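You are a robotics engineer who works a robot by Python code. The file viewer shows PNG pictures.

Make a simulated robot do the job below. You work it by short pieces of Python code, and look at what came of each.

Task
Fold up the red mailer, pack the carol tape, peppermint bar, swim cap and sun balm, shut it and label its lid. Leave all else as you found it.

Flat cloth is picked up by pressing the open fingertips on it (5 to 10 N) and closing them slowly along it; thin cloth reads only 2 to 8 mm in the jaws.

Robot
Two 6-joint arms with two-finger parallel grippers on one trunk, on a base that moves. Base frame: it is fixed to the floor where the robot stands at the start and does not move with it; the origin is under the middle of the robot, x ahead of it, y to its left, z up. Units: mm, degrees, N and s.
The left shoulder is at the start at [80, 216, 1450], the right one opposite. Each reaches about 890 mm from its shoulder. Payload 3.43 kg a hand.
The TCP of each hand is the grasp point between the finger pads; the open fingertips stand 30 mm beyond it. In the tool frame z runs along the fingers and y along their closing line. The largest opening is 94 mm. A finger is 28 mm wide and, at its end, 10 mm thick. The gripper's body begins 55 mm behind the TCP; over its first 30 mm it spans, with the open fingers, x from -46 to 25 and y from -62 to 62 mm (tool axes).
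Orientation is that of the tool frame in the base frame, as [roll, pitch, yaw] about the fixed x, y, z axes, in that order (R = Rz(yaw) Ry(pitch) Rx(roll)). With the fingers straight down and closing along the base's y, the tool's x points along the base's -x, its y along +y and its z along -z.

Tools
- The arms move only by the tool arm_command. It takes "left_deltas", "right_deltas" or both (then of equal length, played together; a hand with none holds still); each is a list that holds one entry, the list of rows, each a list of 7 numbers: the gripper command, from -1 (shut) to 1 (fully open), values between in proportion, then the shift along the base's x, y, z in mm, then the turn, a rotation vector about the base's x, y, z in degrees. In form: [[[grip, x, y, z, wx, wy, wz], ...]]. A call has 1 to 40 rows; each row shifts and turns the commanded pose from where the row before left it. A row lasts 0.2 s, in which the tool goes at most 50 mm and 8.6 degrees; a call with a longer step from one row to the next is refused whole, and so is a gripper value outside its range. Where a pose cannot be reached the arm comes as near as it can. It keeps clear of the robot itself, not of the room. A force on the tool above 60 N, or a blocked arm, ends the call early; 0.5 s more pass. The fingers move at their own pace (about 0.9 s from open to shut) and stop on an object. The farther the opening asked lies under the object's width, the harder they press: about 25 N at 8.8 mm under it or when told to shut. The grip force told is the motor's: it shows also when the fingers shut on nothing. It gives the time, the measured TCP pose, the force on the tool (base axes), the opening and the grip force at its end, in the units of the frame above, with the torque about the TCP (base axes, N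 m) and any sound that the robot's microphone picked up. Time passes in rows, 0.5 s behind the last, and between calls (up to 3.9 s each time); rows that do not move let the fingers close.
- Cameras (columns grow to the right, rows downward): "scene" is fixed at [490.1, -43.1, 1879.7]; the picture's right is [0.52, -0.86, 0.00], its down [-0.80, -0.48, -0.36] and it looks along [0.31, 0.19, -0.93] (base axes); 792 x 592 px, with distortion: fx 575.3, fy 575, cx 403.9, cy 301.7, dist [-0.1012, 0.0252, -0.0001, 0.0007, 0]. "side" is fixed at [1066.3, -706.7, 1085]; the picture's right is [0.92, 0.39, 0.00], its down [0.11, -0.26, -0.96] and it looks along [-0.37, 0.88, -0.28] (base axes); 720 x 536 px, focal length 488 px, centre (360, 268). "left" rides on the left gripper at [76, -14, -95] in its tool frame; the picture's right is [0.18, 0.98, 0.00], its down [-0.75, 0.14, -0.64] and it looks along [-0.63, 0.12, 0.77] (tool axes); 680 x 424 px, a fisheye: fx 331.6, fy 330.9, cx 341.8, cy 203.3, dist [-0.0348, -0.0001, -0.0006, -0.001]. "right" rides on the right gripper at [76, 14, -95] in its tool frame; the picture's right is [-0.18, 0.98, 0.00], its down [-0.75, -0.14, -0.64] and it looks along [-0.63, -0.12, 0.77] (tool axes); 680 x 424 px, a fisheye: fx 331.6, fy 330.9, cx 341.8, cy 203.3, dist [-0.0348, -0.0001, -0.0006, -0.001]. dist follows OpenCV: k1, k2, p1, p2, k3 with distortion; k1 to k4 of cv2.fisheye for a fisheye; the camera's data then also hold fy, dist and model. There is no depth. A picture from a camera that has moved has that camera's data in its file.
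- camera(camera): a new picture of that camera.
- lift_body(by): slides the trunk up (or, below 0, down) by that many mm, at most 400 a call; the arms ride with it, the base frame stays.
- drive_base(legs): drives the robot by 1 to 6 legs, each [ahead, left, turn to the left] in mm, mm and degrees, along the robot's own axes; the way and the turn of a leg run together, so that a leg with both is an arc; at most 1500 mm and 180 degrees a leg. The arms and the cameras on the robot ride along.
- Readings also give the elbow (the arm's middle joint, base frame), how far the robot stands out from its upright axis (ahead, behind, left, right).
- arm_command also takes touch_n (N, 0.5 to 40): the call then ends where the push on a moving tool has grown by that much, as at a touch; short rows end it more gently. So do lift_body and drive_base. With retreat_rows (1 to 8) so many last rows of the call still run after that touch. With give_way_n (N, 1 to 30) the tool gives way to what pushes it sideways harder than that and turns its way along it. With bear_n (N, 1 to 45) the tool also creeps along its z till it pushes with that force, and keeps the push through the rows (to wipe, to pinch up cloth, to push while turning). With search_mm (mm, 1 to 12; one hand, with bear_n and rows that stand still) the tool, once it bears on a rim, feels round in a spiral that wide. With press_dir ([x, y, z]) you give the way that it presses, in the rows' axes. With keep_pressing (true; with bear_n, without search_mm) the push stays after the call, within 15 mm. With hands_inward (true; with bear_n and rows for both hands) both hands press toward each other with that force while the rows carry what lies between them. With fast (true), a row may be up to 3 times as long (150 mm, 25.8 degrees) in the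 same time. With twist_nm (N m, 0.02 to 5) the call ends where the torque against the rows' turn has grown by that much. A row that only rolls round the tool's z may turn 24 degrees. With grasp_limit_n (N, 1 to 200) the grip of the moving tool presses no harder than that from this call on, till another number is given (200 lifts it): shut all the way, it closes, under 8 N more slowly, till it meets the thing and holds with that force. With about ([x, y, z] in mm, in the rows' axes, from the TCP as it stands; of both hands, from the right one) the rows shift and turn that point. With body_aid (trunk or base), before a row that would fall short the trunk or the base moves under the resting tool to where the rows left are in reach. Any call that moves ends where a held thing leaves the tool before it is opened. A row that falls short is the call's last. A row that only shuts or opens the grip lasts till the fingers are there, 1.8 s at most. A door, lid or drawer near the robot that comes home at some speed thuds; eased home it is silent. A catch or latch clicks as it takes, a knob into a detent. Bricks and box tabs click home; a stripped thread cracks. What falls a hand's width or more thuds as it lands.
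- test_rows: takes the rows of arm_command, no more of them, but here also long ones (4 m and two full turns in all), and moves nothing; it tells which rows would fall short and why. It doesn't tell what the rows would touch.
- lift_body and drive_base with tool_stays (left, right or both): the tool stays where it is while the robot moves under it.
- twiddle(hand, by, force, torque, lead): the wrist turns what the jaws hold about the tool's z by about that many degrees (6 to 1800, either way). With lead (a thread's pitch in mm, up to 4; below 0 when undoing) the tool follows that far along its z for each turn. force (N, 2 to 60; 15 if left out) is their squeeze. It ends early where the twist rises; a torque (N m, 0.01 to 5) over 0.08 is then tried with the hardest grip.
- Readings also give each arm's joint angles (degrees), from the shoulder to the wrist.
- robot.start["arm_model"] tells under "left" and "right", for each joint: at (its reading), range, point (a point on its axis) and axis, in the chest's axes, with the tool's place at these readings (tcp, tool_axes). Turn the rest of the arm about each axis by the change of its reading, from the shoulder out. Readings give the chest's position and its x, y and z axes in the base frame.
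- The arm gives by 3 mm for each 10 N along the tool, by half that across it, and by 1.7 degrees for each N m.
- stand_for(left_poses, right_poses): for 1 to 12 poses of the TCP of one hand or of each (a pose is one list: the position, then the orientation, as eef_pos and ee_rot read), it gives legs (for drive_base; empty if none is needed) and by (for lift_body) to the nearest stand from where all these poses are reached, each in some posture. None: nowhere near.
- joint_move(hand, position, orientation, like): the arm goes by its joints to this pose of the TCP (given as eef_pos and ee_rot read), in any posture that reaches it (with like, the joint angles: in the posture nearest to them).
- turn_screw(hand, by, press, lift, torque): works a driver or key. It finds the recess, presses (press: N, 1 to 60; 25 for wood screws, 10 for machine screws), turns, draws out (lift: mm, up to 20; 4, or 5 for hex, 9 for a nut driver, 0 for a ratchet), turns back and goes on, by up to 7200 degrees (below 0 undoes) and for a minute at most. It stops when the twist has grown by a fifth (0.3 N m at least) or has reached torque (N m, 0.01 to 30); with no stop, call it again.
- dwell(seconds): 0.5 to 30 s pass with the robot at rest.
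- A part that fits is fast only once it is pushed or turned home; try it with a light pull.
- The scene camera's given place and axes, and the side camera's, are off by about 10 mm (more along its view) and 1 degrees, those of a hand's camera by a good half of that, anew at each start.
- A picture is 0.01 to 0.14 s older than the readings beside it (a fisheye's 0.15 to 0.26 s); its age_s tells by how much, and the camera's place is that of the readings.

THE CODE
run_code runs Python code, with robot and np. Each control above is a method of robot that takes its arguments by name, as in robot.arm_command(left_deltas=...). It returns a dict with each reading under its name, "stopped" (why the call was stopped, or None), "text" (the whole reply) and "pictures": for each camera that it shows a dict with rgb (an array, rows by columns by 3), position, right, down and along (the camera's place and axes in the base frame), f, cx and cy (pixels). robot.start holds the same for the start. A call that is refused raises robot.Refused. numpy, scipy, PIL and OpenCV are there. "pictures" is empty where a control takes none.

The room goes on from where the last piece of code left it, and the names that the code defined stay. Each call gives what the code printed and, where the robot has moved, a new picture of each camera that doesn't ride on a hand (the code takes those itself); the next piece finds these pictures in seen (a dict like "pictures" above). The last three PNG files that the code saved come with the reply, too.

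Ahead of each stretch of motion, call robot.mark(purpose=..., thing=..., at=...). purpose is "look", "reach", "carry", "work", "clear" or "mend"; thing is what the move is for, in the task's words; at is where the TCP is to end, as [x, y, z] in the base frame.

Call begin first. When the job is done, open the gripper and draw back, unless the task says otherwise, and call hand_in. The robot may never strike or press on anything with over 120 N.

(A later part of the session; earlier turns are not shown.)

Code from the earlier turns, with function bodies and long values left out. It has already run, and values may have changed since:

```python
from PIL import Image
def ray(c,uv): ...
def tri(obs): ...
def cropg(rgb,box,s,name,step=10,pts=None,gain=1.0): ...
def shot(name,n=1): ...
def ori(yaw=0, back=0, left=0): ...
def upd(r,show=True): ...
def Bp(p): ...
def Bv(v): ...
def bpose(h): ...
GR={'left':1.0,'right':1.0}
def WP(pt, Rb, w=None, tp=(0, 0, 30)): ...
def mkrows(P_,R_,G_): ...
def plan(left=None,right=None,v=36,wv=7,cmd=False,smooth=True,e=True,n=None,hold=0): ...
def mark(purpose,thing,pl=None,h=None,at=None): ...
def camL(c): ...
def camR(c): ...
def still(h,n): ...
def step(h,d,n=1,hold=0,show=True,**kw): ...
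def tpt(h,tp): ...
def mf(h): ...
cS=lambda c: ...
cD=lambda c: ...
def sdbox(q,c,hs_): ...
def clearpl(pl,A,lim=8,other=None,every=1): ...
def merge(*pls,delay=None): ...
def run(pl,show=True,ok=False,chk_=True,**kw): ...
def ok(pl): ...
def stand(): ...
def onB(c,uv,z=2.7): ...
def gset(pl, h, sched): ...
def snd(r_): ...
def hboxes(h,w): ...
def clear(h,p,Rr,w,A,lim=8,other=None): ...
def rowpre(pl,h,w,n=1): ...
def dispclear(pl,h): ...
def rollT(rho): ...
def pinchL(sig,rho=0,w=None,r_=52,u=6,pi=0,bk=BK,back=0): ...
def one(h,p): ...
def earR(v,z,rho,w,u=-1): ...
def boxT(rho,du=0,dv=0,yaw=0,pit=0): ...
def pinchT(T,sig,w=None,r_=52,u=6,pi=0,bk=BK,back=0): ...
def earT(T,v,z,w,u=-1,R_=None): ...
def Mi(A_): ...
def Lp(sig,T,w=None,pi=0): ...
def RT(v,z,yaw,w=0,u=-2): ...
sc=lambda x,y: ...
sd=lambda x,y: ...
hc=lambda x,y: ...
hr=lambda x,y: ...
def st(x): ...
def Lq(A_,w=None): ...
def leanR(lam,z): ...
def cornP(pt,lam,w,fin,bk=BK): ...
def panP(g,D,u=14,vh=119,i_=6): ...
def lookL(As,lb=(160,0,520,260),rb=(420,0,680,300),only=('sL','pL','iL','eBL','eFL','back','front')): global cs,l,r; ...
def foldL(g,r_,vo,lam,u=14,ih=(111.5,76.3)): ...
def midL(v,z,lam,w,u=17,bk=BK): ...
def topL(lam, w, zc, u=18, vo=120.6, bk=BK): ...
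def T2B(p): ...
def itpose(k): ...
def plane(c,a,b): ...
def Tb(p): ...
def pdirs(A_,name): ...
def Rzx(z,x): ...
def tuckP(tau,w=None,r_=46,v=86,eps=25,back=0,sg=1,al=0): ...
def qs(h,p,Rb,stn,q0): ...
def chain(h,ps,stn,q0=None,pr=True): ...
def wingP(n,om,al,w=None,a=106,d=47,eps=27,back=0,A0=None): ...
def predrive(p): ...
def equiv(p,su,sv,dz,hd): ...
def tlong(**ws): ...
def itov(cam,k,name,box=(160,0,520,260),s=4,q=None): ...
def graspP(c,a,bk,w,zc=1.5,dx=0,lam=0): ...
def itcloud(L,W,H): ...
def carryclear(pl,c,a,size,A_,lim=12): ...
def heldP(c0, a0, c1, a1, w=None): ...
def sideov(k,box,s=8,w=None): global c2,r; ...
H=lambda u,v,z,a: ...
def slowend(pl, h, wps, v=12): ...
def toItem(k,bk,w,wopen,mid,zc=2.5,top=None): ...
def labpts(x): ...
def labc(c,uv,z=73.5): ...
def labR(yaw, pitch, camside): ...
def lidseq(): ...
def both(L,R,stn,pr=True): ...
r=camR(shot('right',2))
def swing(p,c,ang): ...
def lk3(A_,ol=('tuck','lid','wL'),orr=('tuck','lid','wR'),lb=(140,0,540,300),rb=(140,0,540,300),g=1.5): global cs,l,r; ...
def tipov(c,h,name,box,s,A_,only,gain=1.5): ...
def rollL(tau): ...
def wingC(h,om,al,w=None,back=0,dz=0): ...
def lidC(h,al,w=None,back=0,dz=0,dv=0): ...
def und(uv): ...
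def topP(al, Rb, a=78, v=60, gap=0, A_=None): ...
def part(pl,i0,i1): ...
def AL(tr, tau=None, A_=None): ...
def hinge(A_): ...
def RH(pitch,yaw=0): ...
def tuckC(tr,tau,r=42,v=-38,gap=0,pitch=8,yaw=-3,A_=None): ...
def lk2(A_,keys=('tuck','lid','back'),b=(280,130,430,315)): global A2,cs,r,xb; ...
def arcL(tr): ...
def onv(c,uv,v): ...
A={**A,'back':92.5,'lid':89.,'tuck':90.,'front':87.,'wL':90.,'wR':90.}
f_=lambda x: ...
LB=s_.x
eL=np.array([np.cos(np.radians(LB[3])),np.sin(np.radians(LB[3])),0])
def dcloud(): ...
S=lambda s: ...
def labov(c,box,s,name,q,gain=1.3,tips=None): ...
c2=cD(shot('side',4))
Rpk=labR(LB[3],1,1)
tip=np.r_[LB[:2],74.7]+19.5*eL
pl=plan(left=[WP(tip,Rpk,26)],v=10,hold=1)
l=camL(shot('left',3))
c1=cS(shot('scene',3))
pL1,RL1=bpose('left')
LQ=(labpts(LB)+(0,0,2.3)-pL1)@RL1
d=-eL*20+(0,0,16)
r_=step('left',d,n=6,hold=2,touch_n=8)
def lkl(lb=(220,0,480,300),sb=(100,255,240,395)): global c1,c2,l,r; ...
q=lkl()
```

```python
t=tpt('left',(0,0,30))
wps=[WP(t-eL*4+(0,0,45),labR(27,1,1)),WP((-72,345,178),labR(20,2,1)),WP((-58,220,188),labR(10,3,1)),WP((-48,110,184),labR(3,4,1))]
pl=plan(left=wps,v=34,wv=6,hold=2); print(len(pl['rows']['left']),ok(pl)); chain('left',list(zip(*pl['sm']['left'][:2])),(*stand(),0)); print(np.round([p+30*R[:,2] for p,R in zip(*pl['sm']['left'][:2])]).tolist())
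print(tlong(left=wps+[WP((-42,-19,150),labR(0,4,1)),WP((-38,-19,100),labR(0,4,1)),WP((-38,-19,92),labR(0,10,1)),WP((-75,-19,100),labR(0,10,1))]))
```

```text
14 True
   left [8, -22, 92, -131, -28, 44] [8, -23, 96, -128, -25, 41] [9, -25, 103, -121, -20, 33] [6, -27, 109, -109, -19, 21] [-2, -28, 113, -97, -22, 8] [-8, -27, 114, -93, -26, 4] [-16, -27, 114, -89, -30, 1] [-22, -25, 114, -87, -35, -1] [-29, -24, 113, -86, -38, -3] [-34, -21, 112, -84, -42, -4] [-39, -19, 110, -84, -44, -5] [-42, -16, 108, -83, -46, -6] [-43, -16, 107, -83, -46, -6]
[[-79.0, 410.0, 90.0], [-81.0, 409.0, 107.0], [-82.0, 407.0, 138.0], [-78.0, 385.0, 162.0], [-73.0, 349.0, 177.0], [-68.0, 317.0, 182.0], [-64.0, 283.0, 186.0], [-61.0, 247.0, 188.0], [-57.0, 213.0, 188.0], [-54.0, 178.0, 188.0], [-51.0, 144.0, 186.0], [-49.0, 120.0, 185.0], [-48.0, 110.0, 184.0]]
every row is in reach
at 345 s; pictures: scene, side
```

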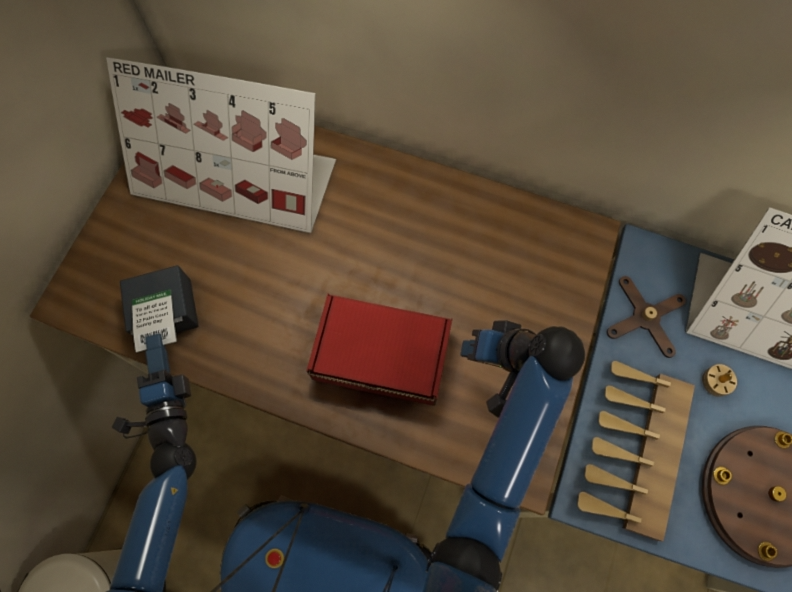

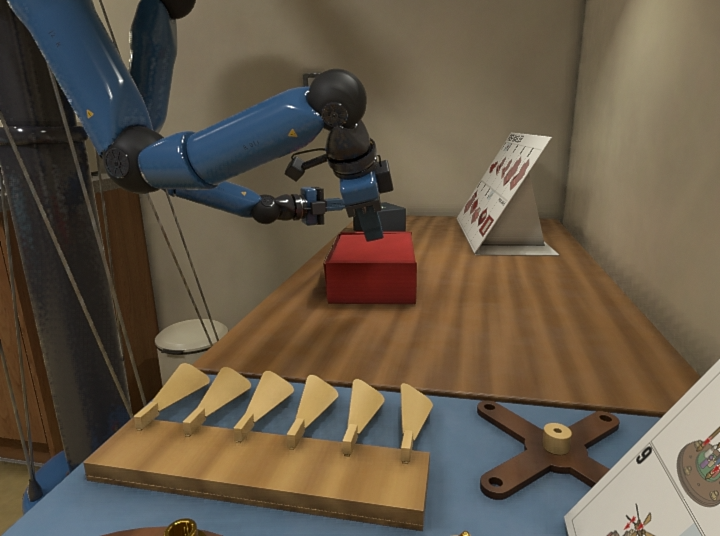

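```python
wps=[WP(t-eL*4+(0,0,45),labR(27,1,1)),WP((-72,345,170),labR(20,1,1)),WP((-58,200,178),labR(10,1,1)),WP((-46,50,176),labR(2,1,1)),WP((-42,-19,172),labR(0,1,1))]
pl=plan(left=wps,v=36,wv=6,hold=2); print(len(pl['rows']['left']),ok(pl)); clearpl(pl,A,30)
mark('carry','label',pl,'left'); r_=run(pl); print(mf('left'),snd(r_))
q=lkl(lb=(160,0,480,300),sb=(300,280,460,420)); labov(r,(280,0,680,330),3,'b.png',q);
```

```text
17 True
t 348.0 stopped: None
  left tip [-43.4 -19.1 172.8] z [1.0, 0.003, -0.014] F [-0.  -0.3  0.3] T [-0.02, -0.0, 0.01] w 0.5 25.3 q [-55.  -2.  90. -90. -58.   2.]
  right tip [   7.9 -150.3  128.4] z [0.179, 0.477, -0.86] F [ 0.7 -0.  -0.6] T [0.01, -0.04, 0.03] w 0.0 17.9 q [   9.   18.   92.   31. -103.   -7.]
[-0.2  0.   0.2] []
at 348 s; pictures: scene, side, a.png, c.png, b.png
```

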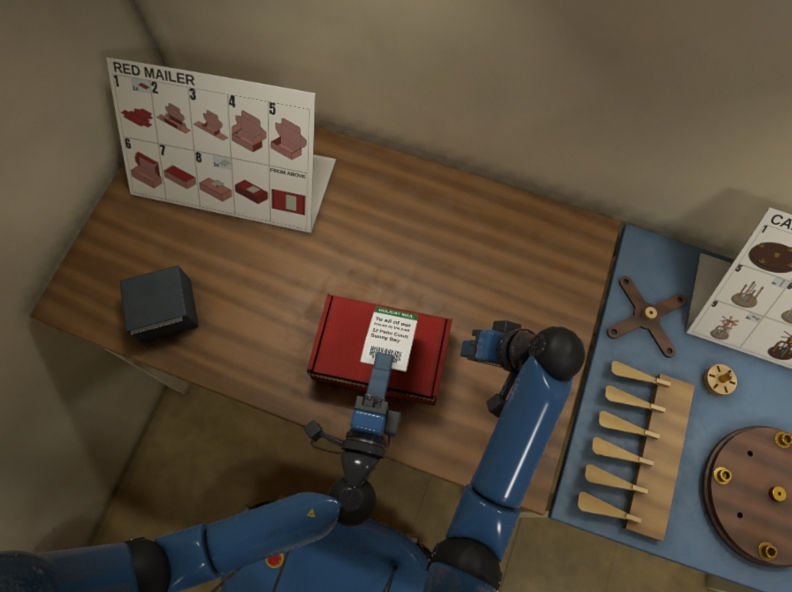

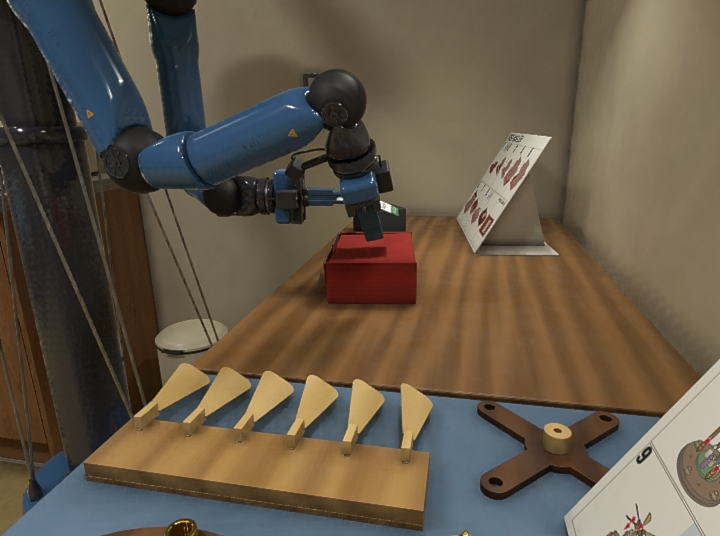

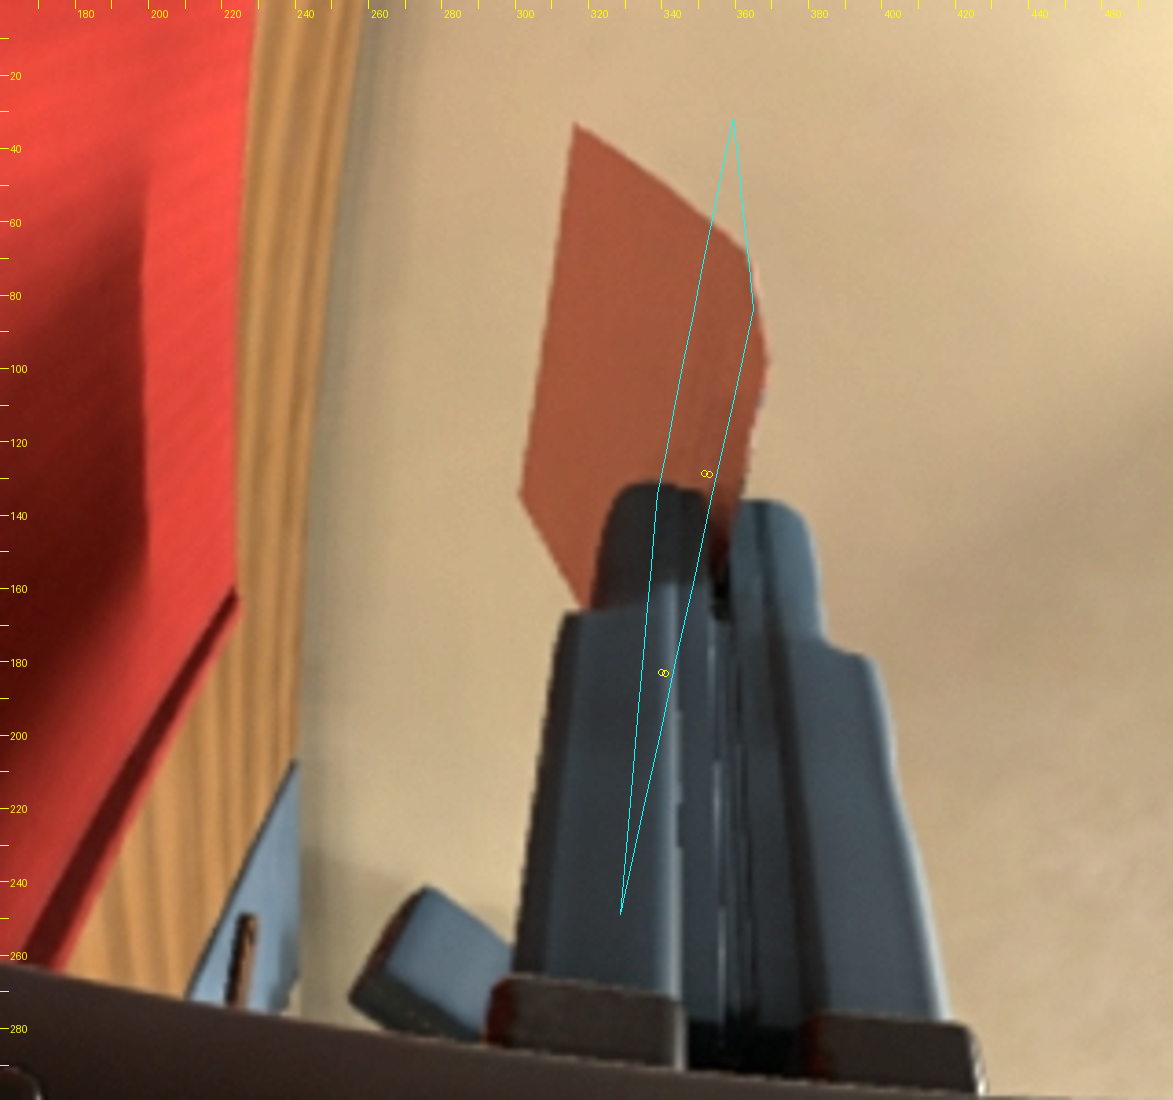

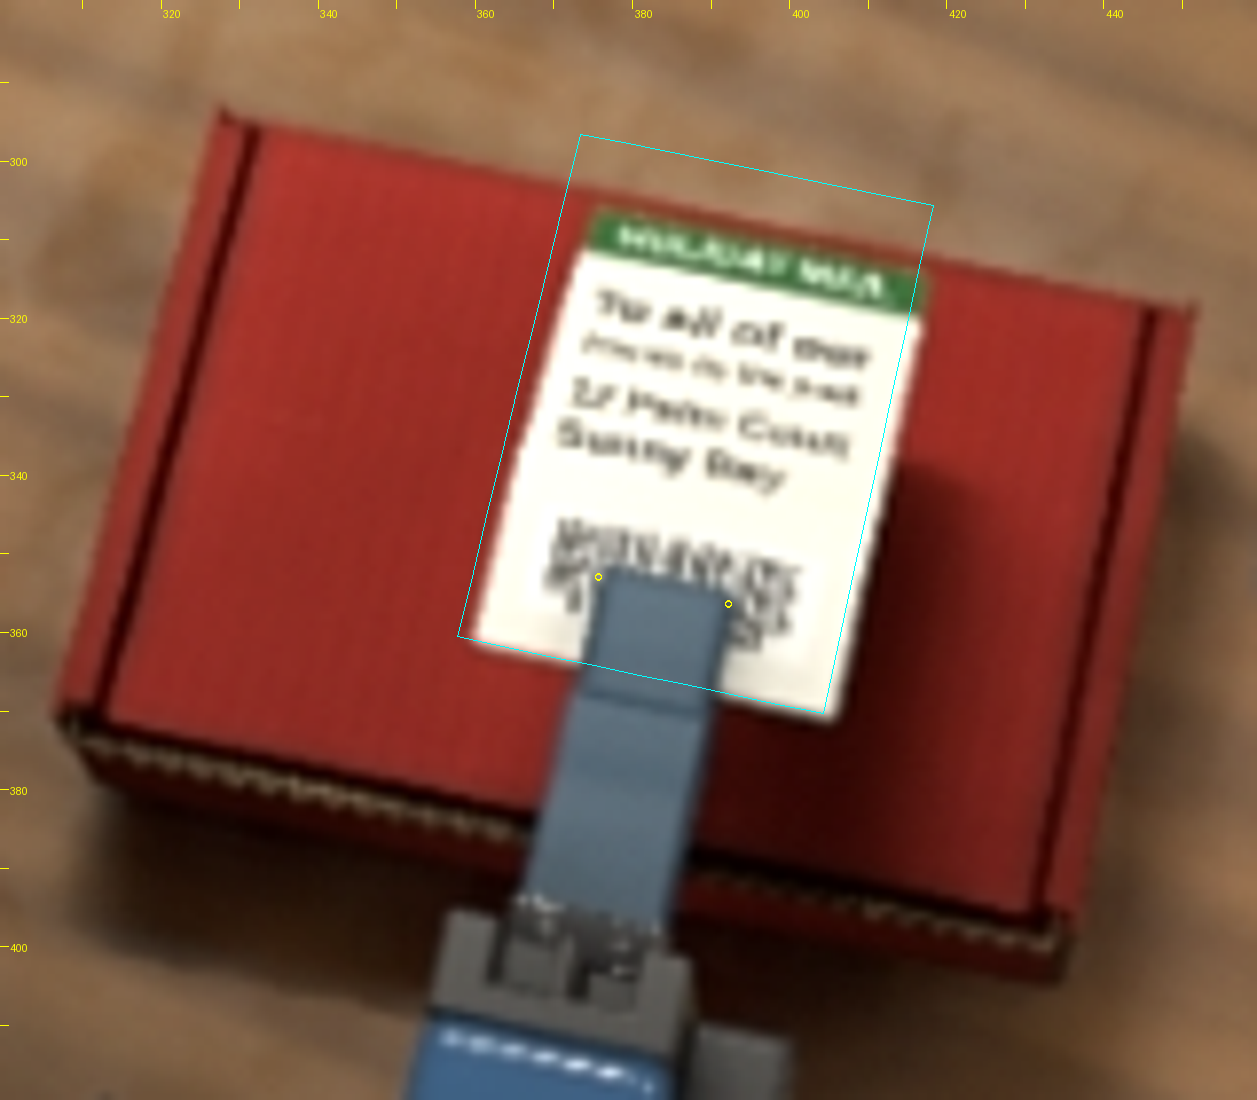

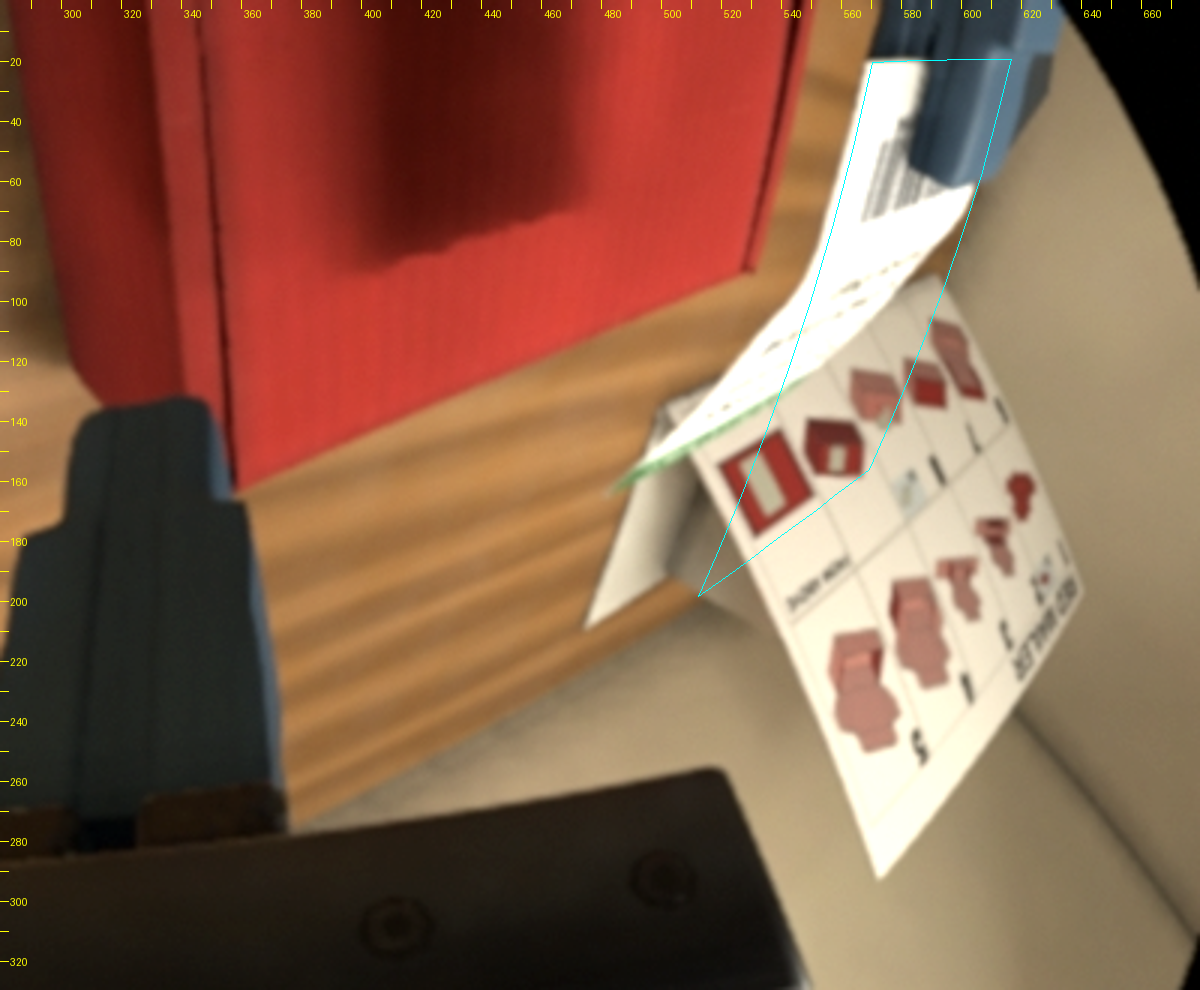

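```python
c1=cS(shot('scene',5)); cropg(c1['rgb'],(300,285,460,410),12,'c.png',gain=1.3,step=5)
dl=np.array([4.5,4.5]); dr=np.array([-5.5,4.5])
def T3(obs): X,e=tri([(c,np.array(uv,float)) for c,uv in obs]); return Bp(X).round(1),[x.tolist() for x in e]
print('far left',T3([(l,(316,33)-dl),(c1,(375.3,305.3))]))
print('far right',T3([(l,(301,135)-dl),(c1,(418.3,314)),(r,(483,164)-dr*.5)]))
print('near left',T3([(l,(369,98)-dl),(c1,(359.7,361.3))]))
print('near right',T3([(c1,(405.8,371)),(r,(568.5,19.5)-dr*.5)]))
def onx(c,uv,x):
    p,R_=bpose('left'); o=R_.T@(Bp(c['position'])-p); d=R_.T@Bv(ray(c,uv)[0]); return (o+d*(x-o[0])/d[0]).round(1)
for uv in[(369,98),(363.5,68),(340,49.5),(316,33)]: print(uv,onx(l,np.array(uv)-dl,38.5))
for n_,uv in dict(BL=(332.3,295.6),BR=(444.3,319),FR=(430,395.6),FL=(313.2,371.3)).items(): print(n_,onB(c1,uv,75 if n_[0]=='B' else 72.5).round(1))
for n_,uv in dict(BR=(358,162),BL=(529,89)).items(): print('r',n_,onB(r,np.array(uv)-dr*.5,75.5).round(1))
cropg(l['rgb'],(290,20,390,140),9,'a.png',gain=1.3,step=5);
```

```text
far left (array([ 48.9,  18.5, 142.2]), [[-0.2, 0.6], [-0.2, -0.1]])
far right (array([ 47.5, -57.1, 143.2]), [[1.8, 0.8], [-1.3, 0.3], [-3.2, 1.2]])
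near left (array([-62.7,  17.6, 172.5]), [[-0.2, 0.4], [-0.1, -0.1]])
near right (array([-63.5, -60.1, 173.2]), [[-0.1, 0.3], [-0.0, 1.4]])
(369, 98) [38.5 -1.2  6.1]
(363.5, 68) [38.5 -1.6 44. ]
(340, 49.5) [ 38.5 -12.5  75. ]
(316, 33) [ 38.5 -28.9 117.4]
BL [ 73.9 110.3  75. ]
BR [  72.8 -106.1   75. ]
FR [ -74.1 -108.1   72.5]
FL [-75.4 108.   72.5]
r BR [  72.6 -108.3   75.5]
r BL [ 70.  115.5  75.5]
at 348 s; pictures: c.png, a.png
```

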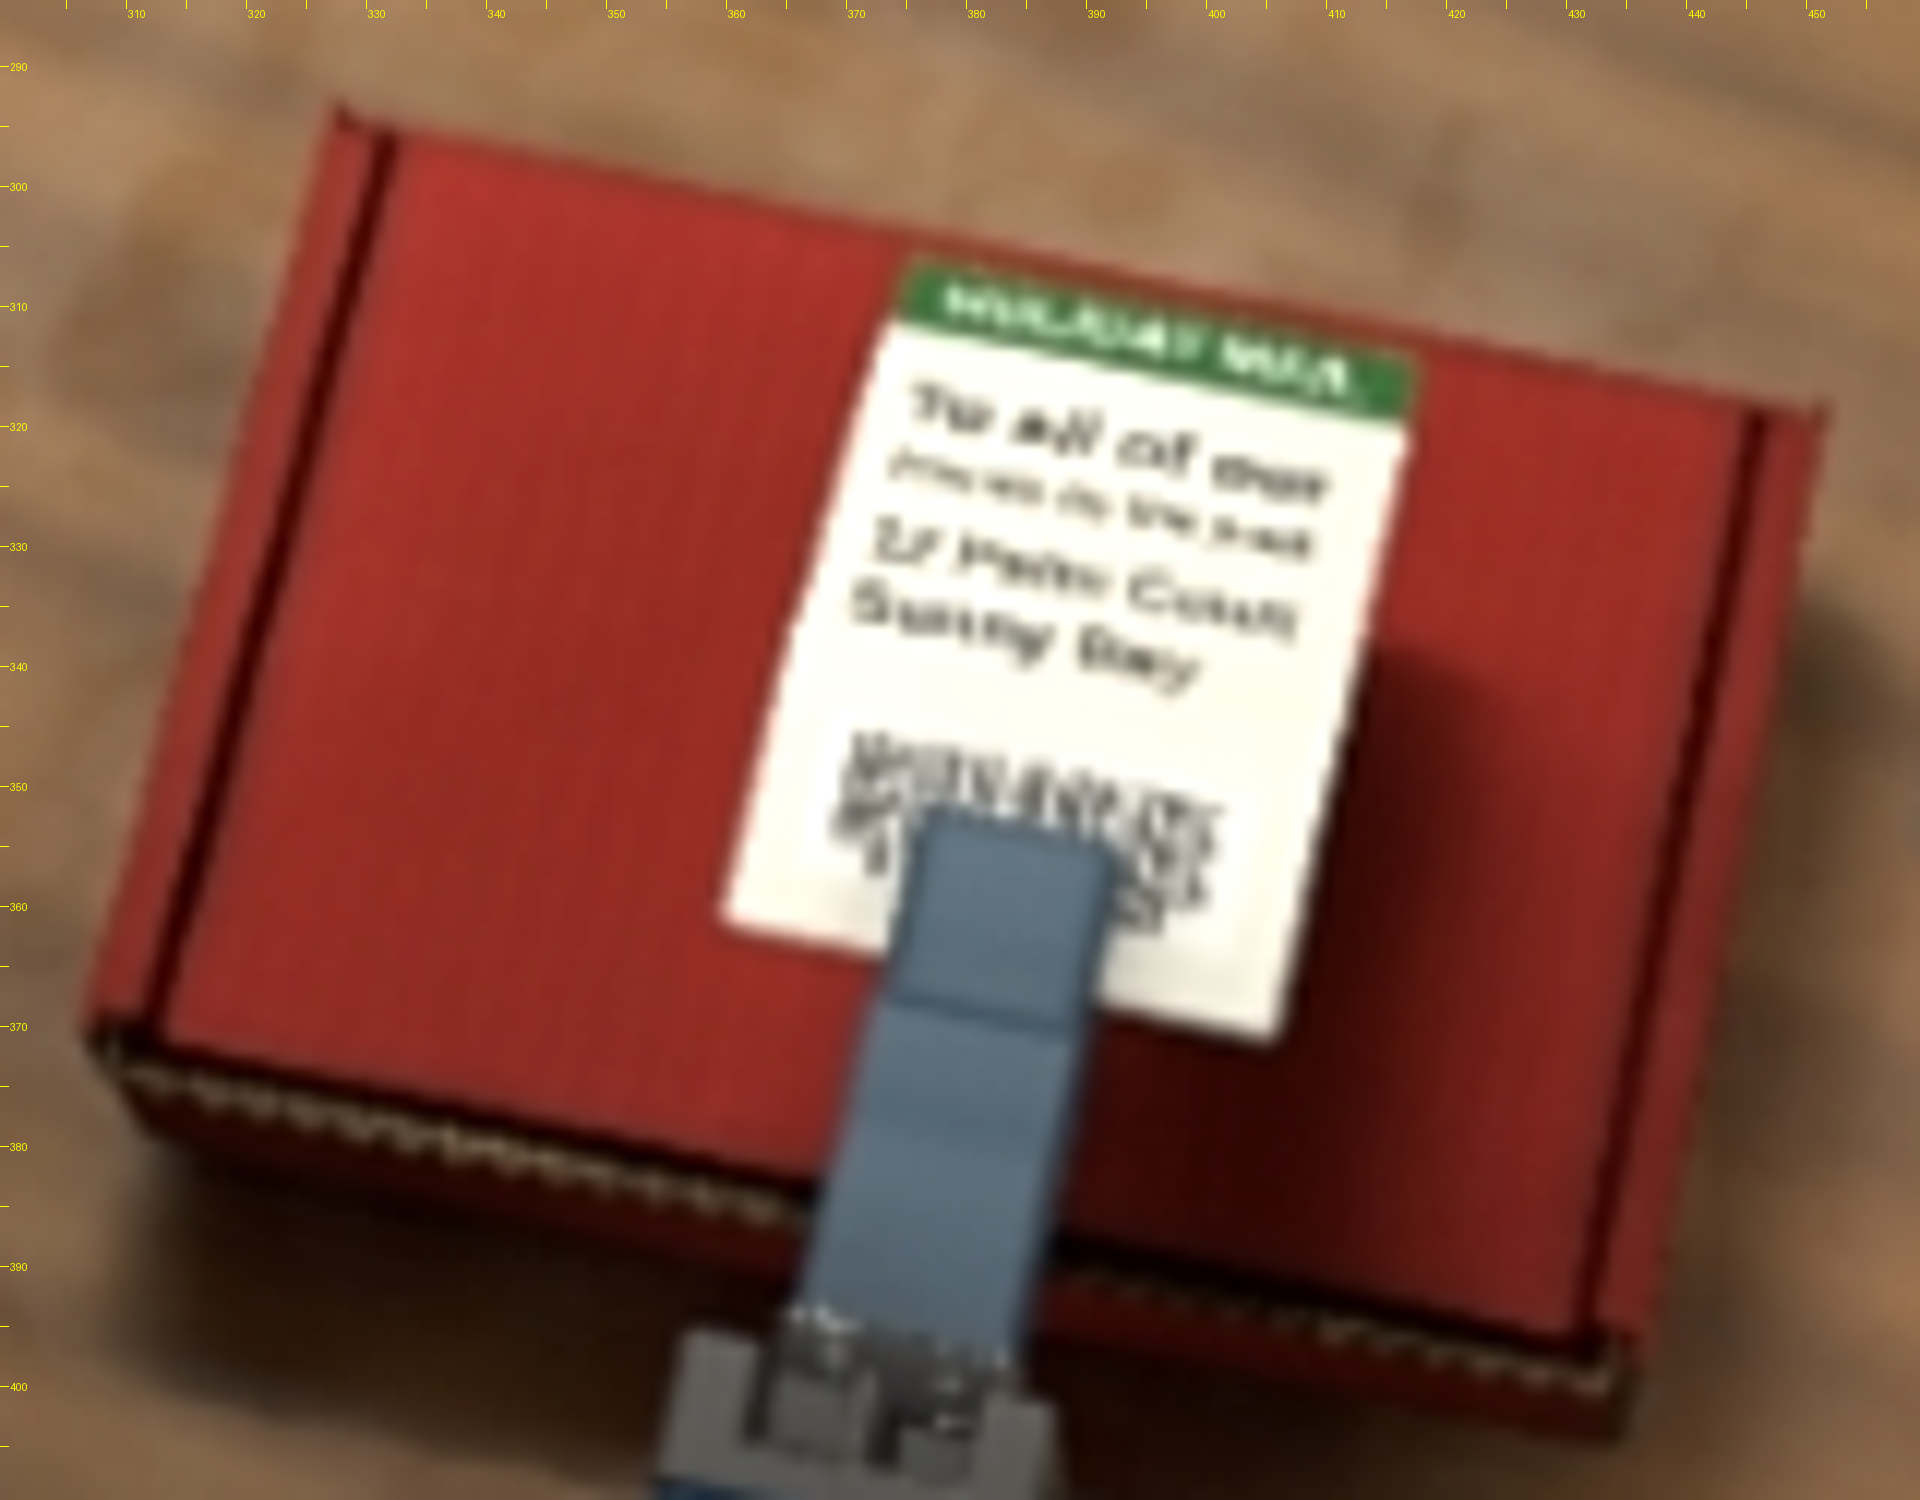

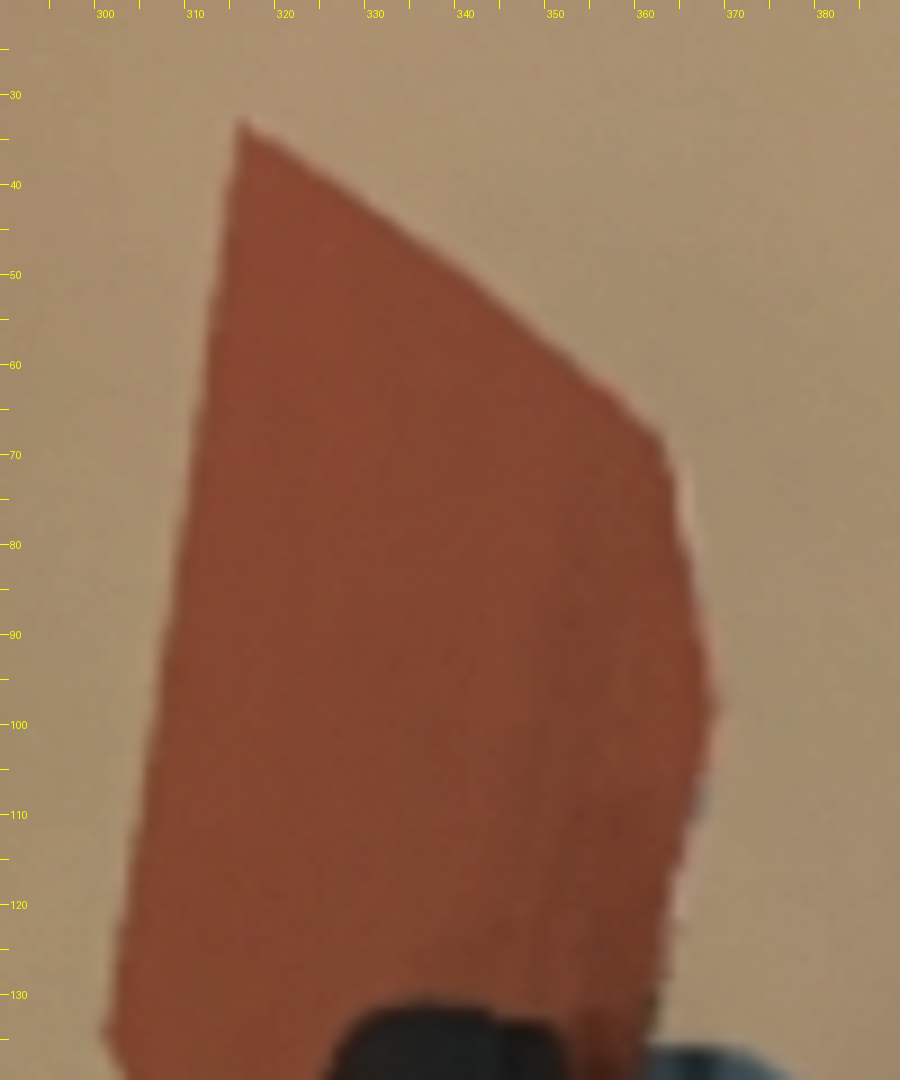

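```python
VL=-16.2   # tip v for the label's middle at -17.7
def labcloud(p,R_,zl=75.):
    t=p+30*R_[:,2]; a=t-19.7*R_[:,2]; b=t+18.3*R_[:,2]; dz=min(b[2]-zl,77*np.sin(np.radians(21)-np.arcsin(R_[2,2]))); c=b+(np.sqrt(77**2-dz**2),0,-dz)
    ln=np.r_[np.linspace(a,b,9),np.linspace(b,c,17)]; return (ln[:,None]+np.linspace(-40.5,37.5,17)[None,:,None]*[0,1,0]).reshape(-1,3)
pL=plan(left=[WP((-37,VL,128),labR(0,1,1)),WP((-35.6,VL,106),labR(0,2,1))],v=20); pL=slowend(pL,'left',WP((-36.5,VL,90.5),labR(0,2,1)),v=4)
nL=len(pL['sm']['left'][0])-1
# pitch on the last stretch
P_,R_,G_=[np.array(x) for x in pL['sm']['left']]; tips=P_+30*R_[:,:,2]
for i in range(len(P_)):
    s=np.clip((106-tips[i,2])/15.5,0,1)
    if s>0: R_[i]=labR(0,2+7*s,1); P_[i]=tips[i]-30*R_[i][:,2]
pL=dict(rows={'left':mkrows(P_,R_,G_)},sm={'left':(P_,R_,G_)}); print(tips.round(1).tolist())
Rp=ori(0,1,0); pR=plan(right=[WP((28,-75,122),ori(0,6,-12),30),WP((37,-22,104),Rp,30),WP((37,-17.7,90),Rp,30)],v=24,wv=6); pR=gset(pR,'right',[(0,30)])
pl=merge(pL,pR,delay={'right':nL-len(pR['rows']['right'])+3}); n=len(pl['rows']['left']); print(nL,n,ok(pl)); clearpl(pl,A,22)
for i in range(n+1):
    Q=labcloud(pl['sm']['left'][0][i],pl['sm']['left'][1][i]); q=(Q-pl['sm']['right'][0][i])@pl['sm']['right'][1][i]; print(round(min(sdbox(q,*b).min() for b in hboxes('right',30).values())),end=' ')
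print(Q[-9]); chain('right',list(zip(*pR['sm']['right'][:2]))[::2],(*stand(),0));
```

```text
[[-43.4, -19.1, 172.8], [-41.8, -18.2, 164.2], [-38.9, -16.7, 145.1], [-36.8, -16.2, 125.8], [-35.9, -16.2, 111.9], [-35.6, -16.2, 106.0], [-35.9, -16.2, 100.6], [-36.2, -16.2, 96.0], [-36.4, -16.2, 92.4], [-36.5, -16.2, 90.5]]
9 12 True
left 4 [-36. -16. 112.] [(20, 'fing-', 'front'), (21, 'fing-', 'lid')]
left 5 [-36. -16. 106.] [(14, 'fing-', 'front'), (15, 'fing-', 'lid'), (17, 'fing-', 'tuck')]
left 6 [-36. -16. 101.] [(10, 'fing-', 'lid'), (11, 'fing-', 'front'), (13, 'fing-', 'tuck')]
left 7 [-36. -16.  96.] [(7, 'fing-', 'front'), (7, 'fing-', 'lid'), (10, 'fing-', 'tuck')]
left 8 [-36. -16.  92.] [(4, 'fing-', 'lid'), (5, 'fing-', 'front'), (7, 'fing-', 'tuck')]
left 9 [-37. -16.  90.] [(3, 'fing-', 'lid'), (4, 'fing-', 'front'), (6, 'fing-', 'tuck')]
left 10 [-37. -16.  90.] [(3, 'fing-', 'lid'), (4, 'fing-', 'front'), (6, 'fing-', 'tuck')]
left 11 [-37. -16.  90.] [(3, 'fing-', 'lid'), (4, 'fing-', 'front'), (6, 'fing-', 'tuck')]
left 12 [-37. -16.  90.] [(3, 'fing-', 'lid'), (4, 'fing-', 'front'), (6, 'fing-', 'tuck')]
right 11 [ 37. -19.  97.] [(20, 'tip+', 'lid')]
right 12 [ 37. -18.  90.] [(13, 'tip+', 'lid')]
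70 70 71 73 68 54 44 39 38 32 25 16 9 [ 57.5 -17.7  75. ]
   right [13, 17, 95, 31, -104, -7] [7, 18, 95, 24, -104, -1] [-2, 21, 92, 14, -105, 6] [-11, 25, 84, 5, -105, 12] [-16, 29, 76, 0, -104, 15]
at 348 s; pictures: scene, side
```

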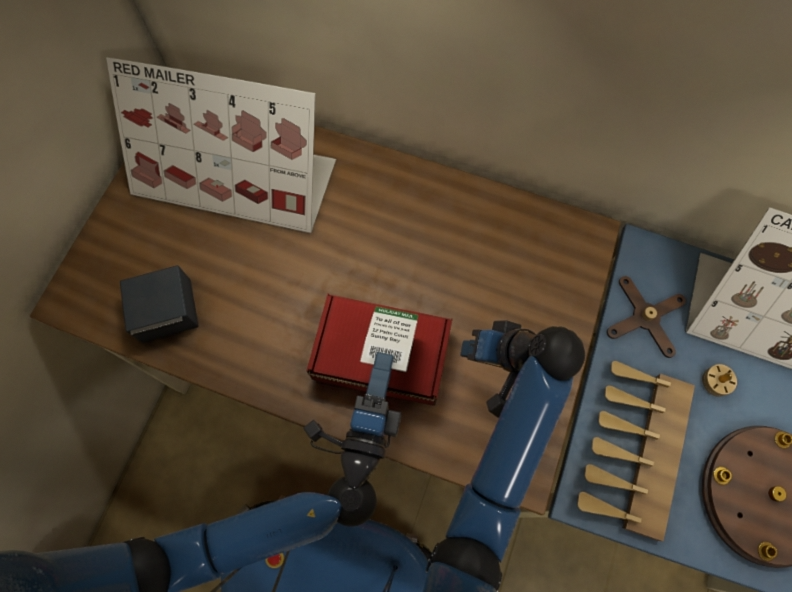

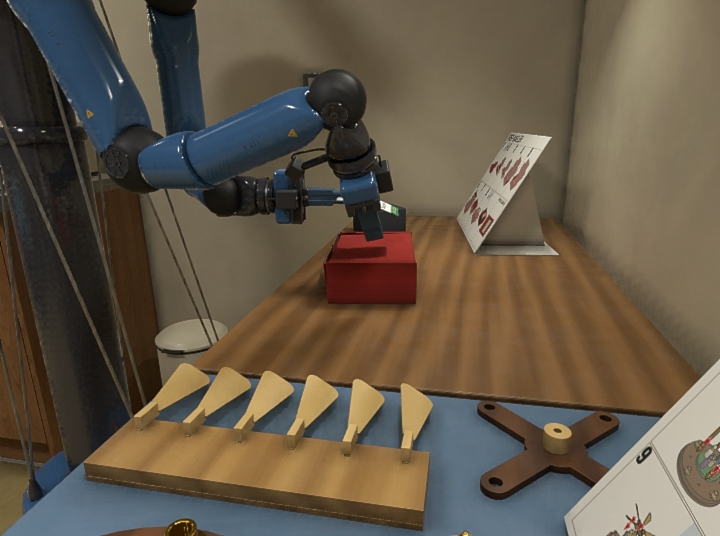

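```python
for h in pl['rows']: pl['rows'][h]=pl['rows'][h]+[[pl['rows'][h][-1][0],0,0,0,0,0,0]]
mark('carry','label',pl,'left'); r_=run(pl); print(snd(r_))
TGT=np.array([(-59,-56.7,73),(-59,21.3,73),(56,-56.7,75),(56,21.3,75)])
def lkt():
    global l,r,c1,c2
    l=camL(shot('left',2)); r=camR(shot('right',2)); c1=cS(shot('scene',3)); c2=cD(shot('side',3))
    labov(l,(200,0,500,260),4,'a.png',TGT,gain=1.5); labov(r,(100,0,580,300),3,'b.png',TGT,gain=1.1)
    a=np.array(labov(c1,(300,280,460,420),6,'c.png',TGT)); b=np.array(labov(c2,(300,180,440,285),8,'c.png',TGT)); Image.fromarray(np.hstack([a,b])[:,:2000]).save('c.png')
lkt()
```

```text
t 350.9 stopped: None
  left tip [-34.8 -16.9  90. ] z [0.987, -0.004, -0.16] F [ 0.2 -0.2 -0.2] T [-0.01, -0.04, -0.02] w 0.5 25.3 q [-53.   0.  79. -86. -55.   7.]
  right tip [ 36.3 -18.2  89.9] z [0.016, 0.0, -1.0] F [ 0.3 -0.7 -0.1] T [0.03, -0.01, 0.02] w 30.1 0.0 q [ -19.   31.   72.   -0. -101.   16.]
[]
at 351 s; pictures: scene, side, a.png, b.png, c.png
```

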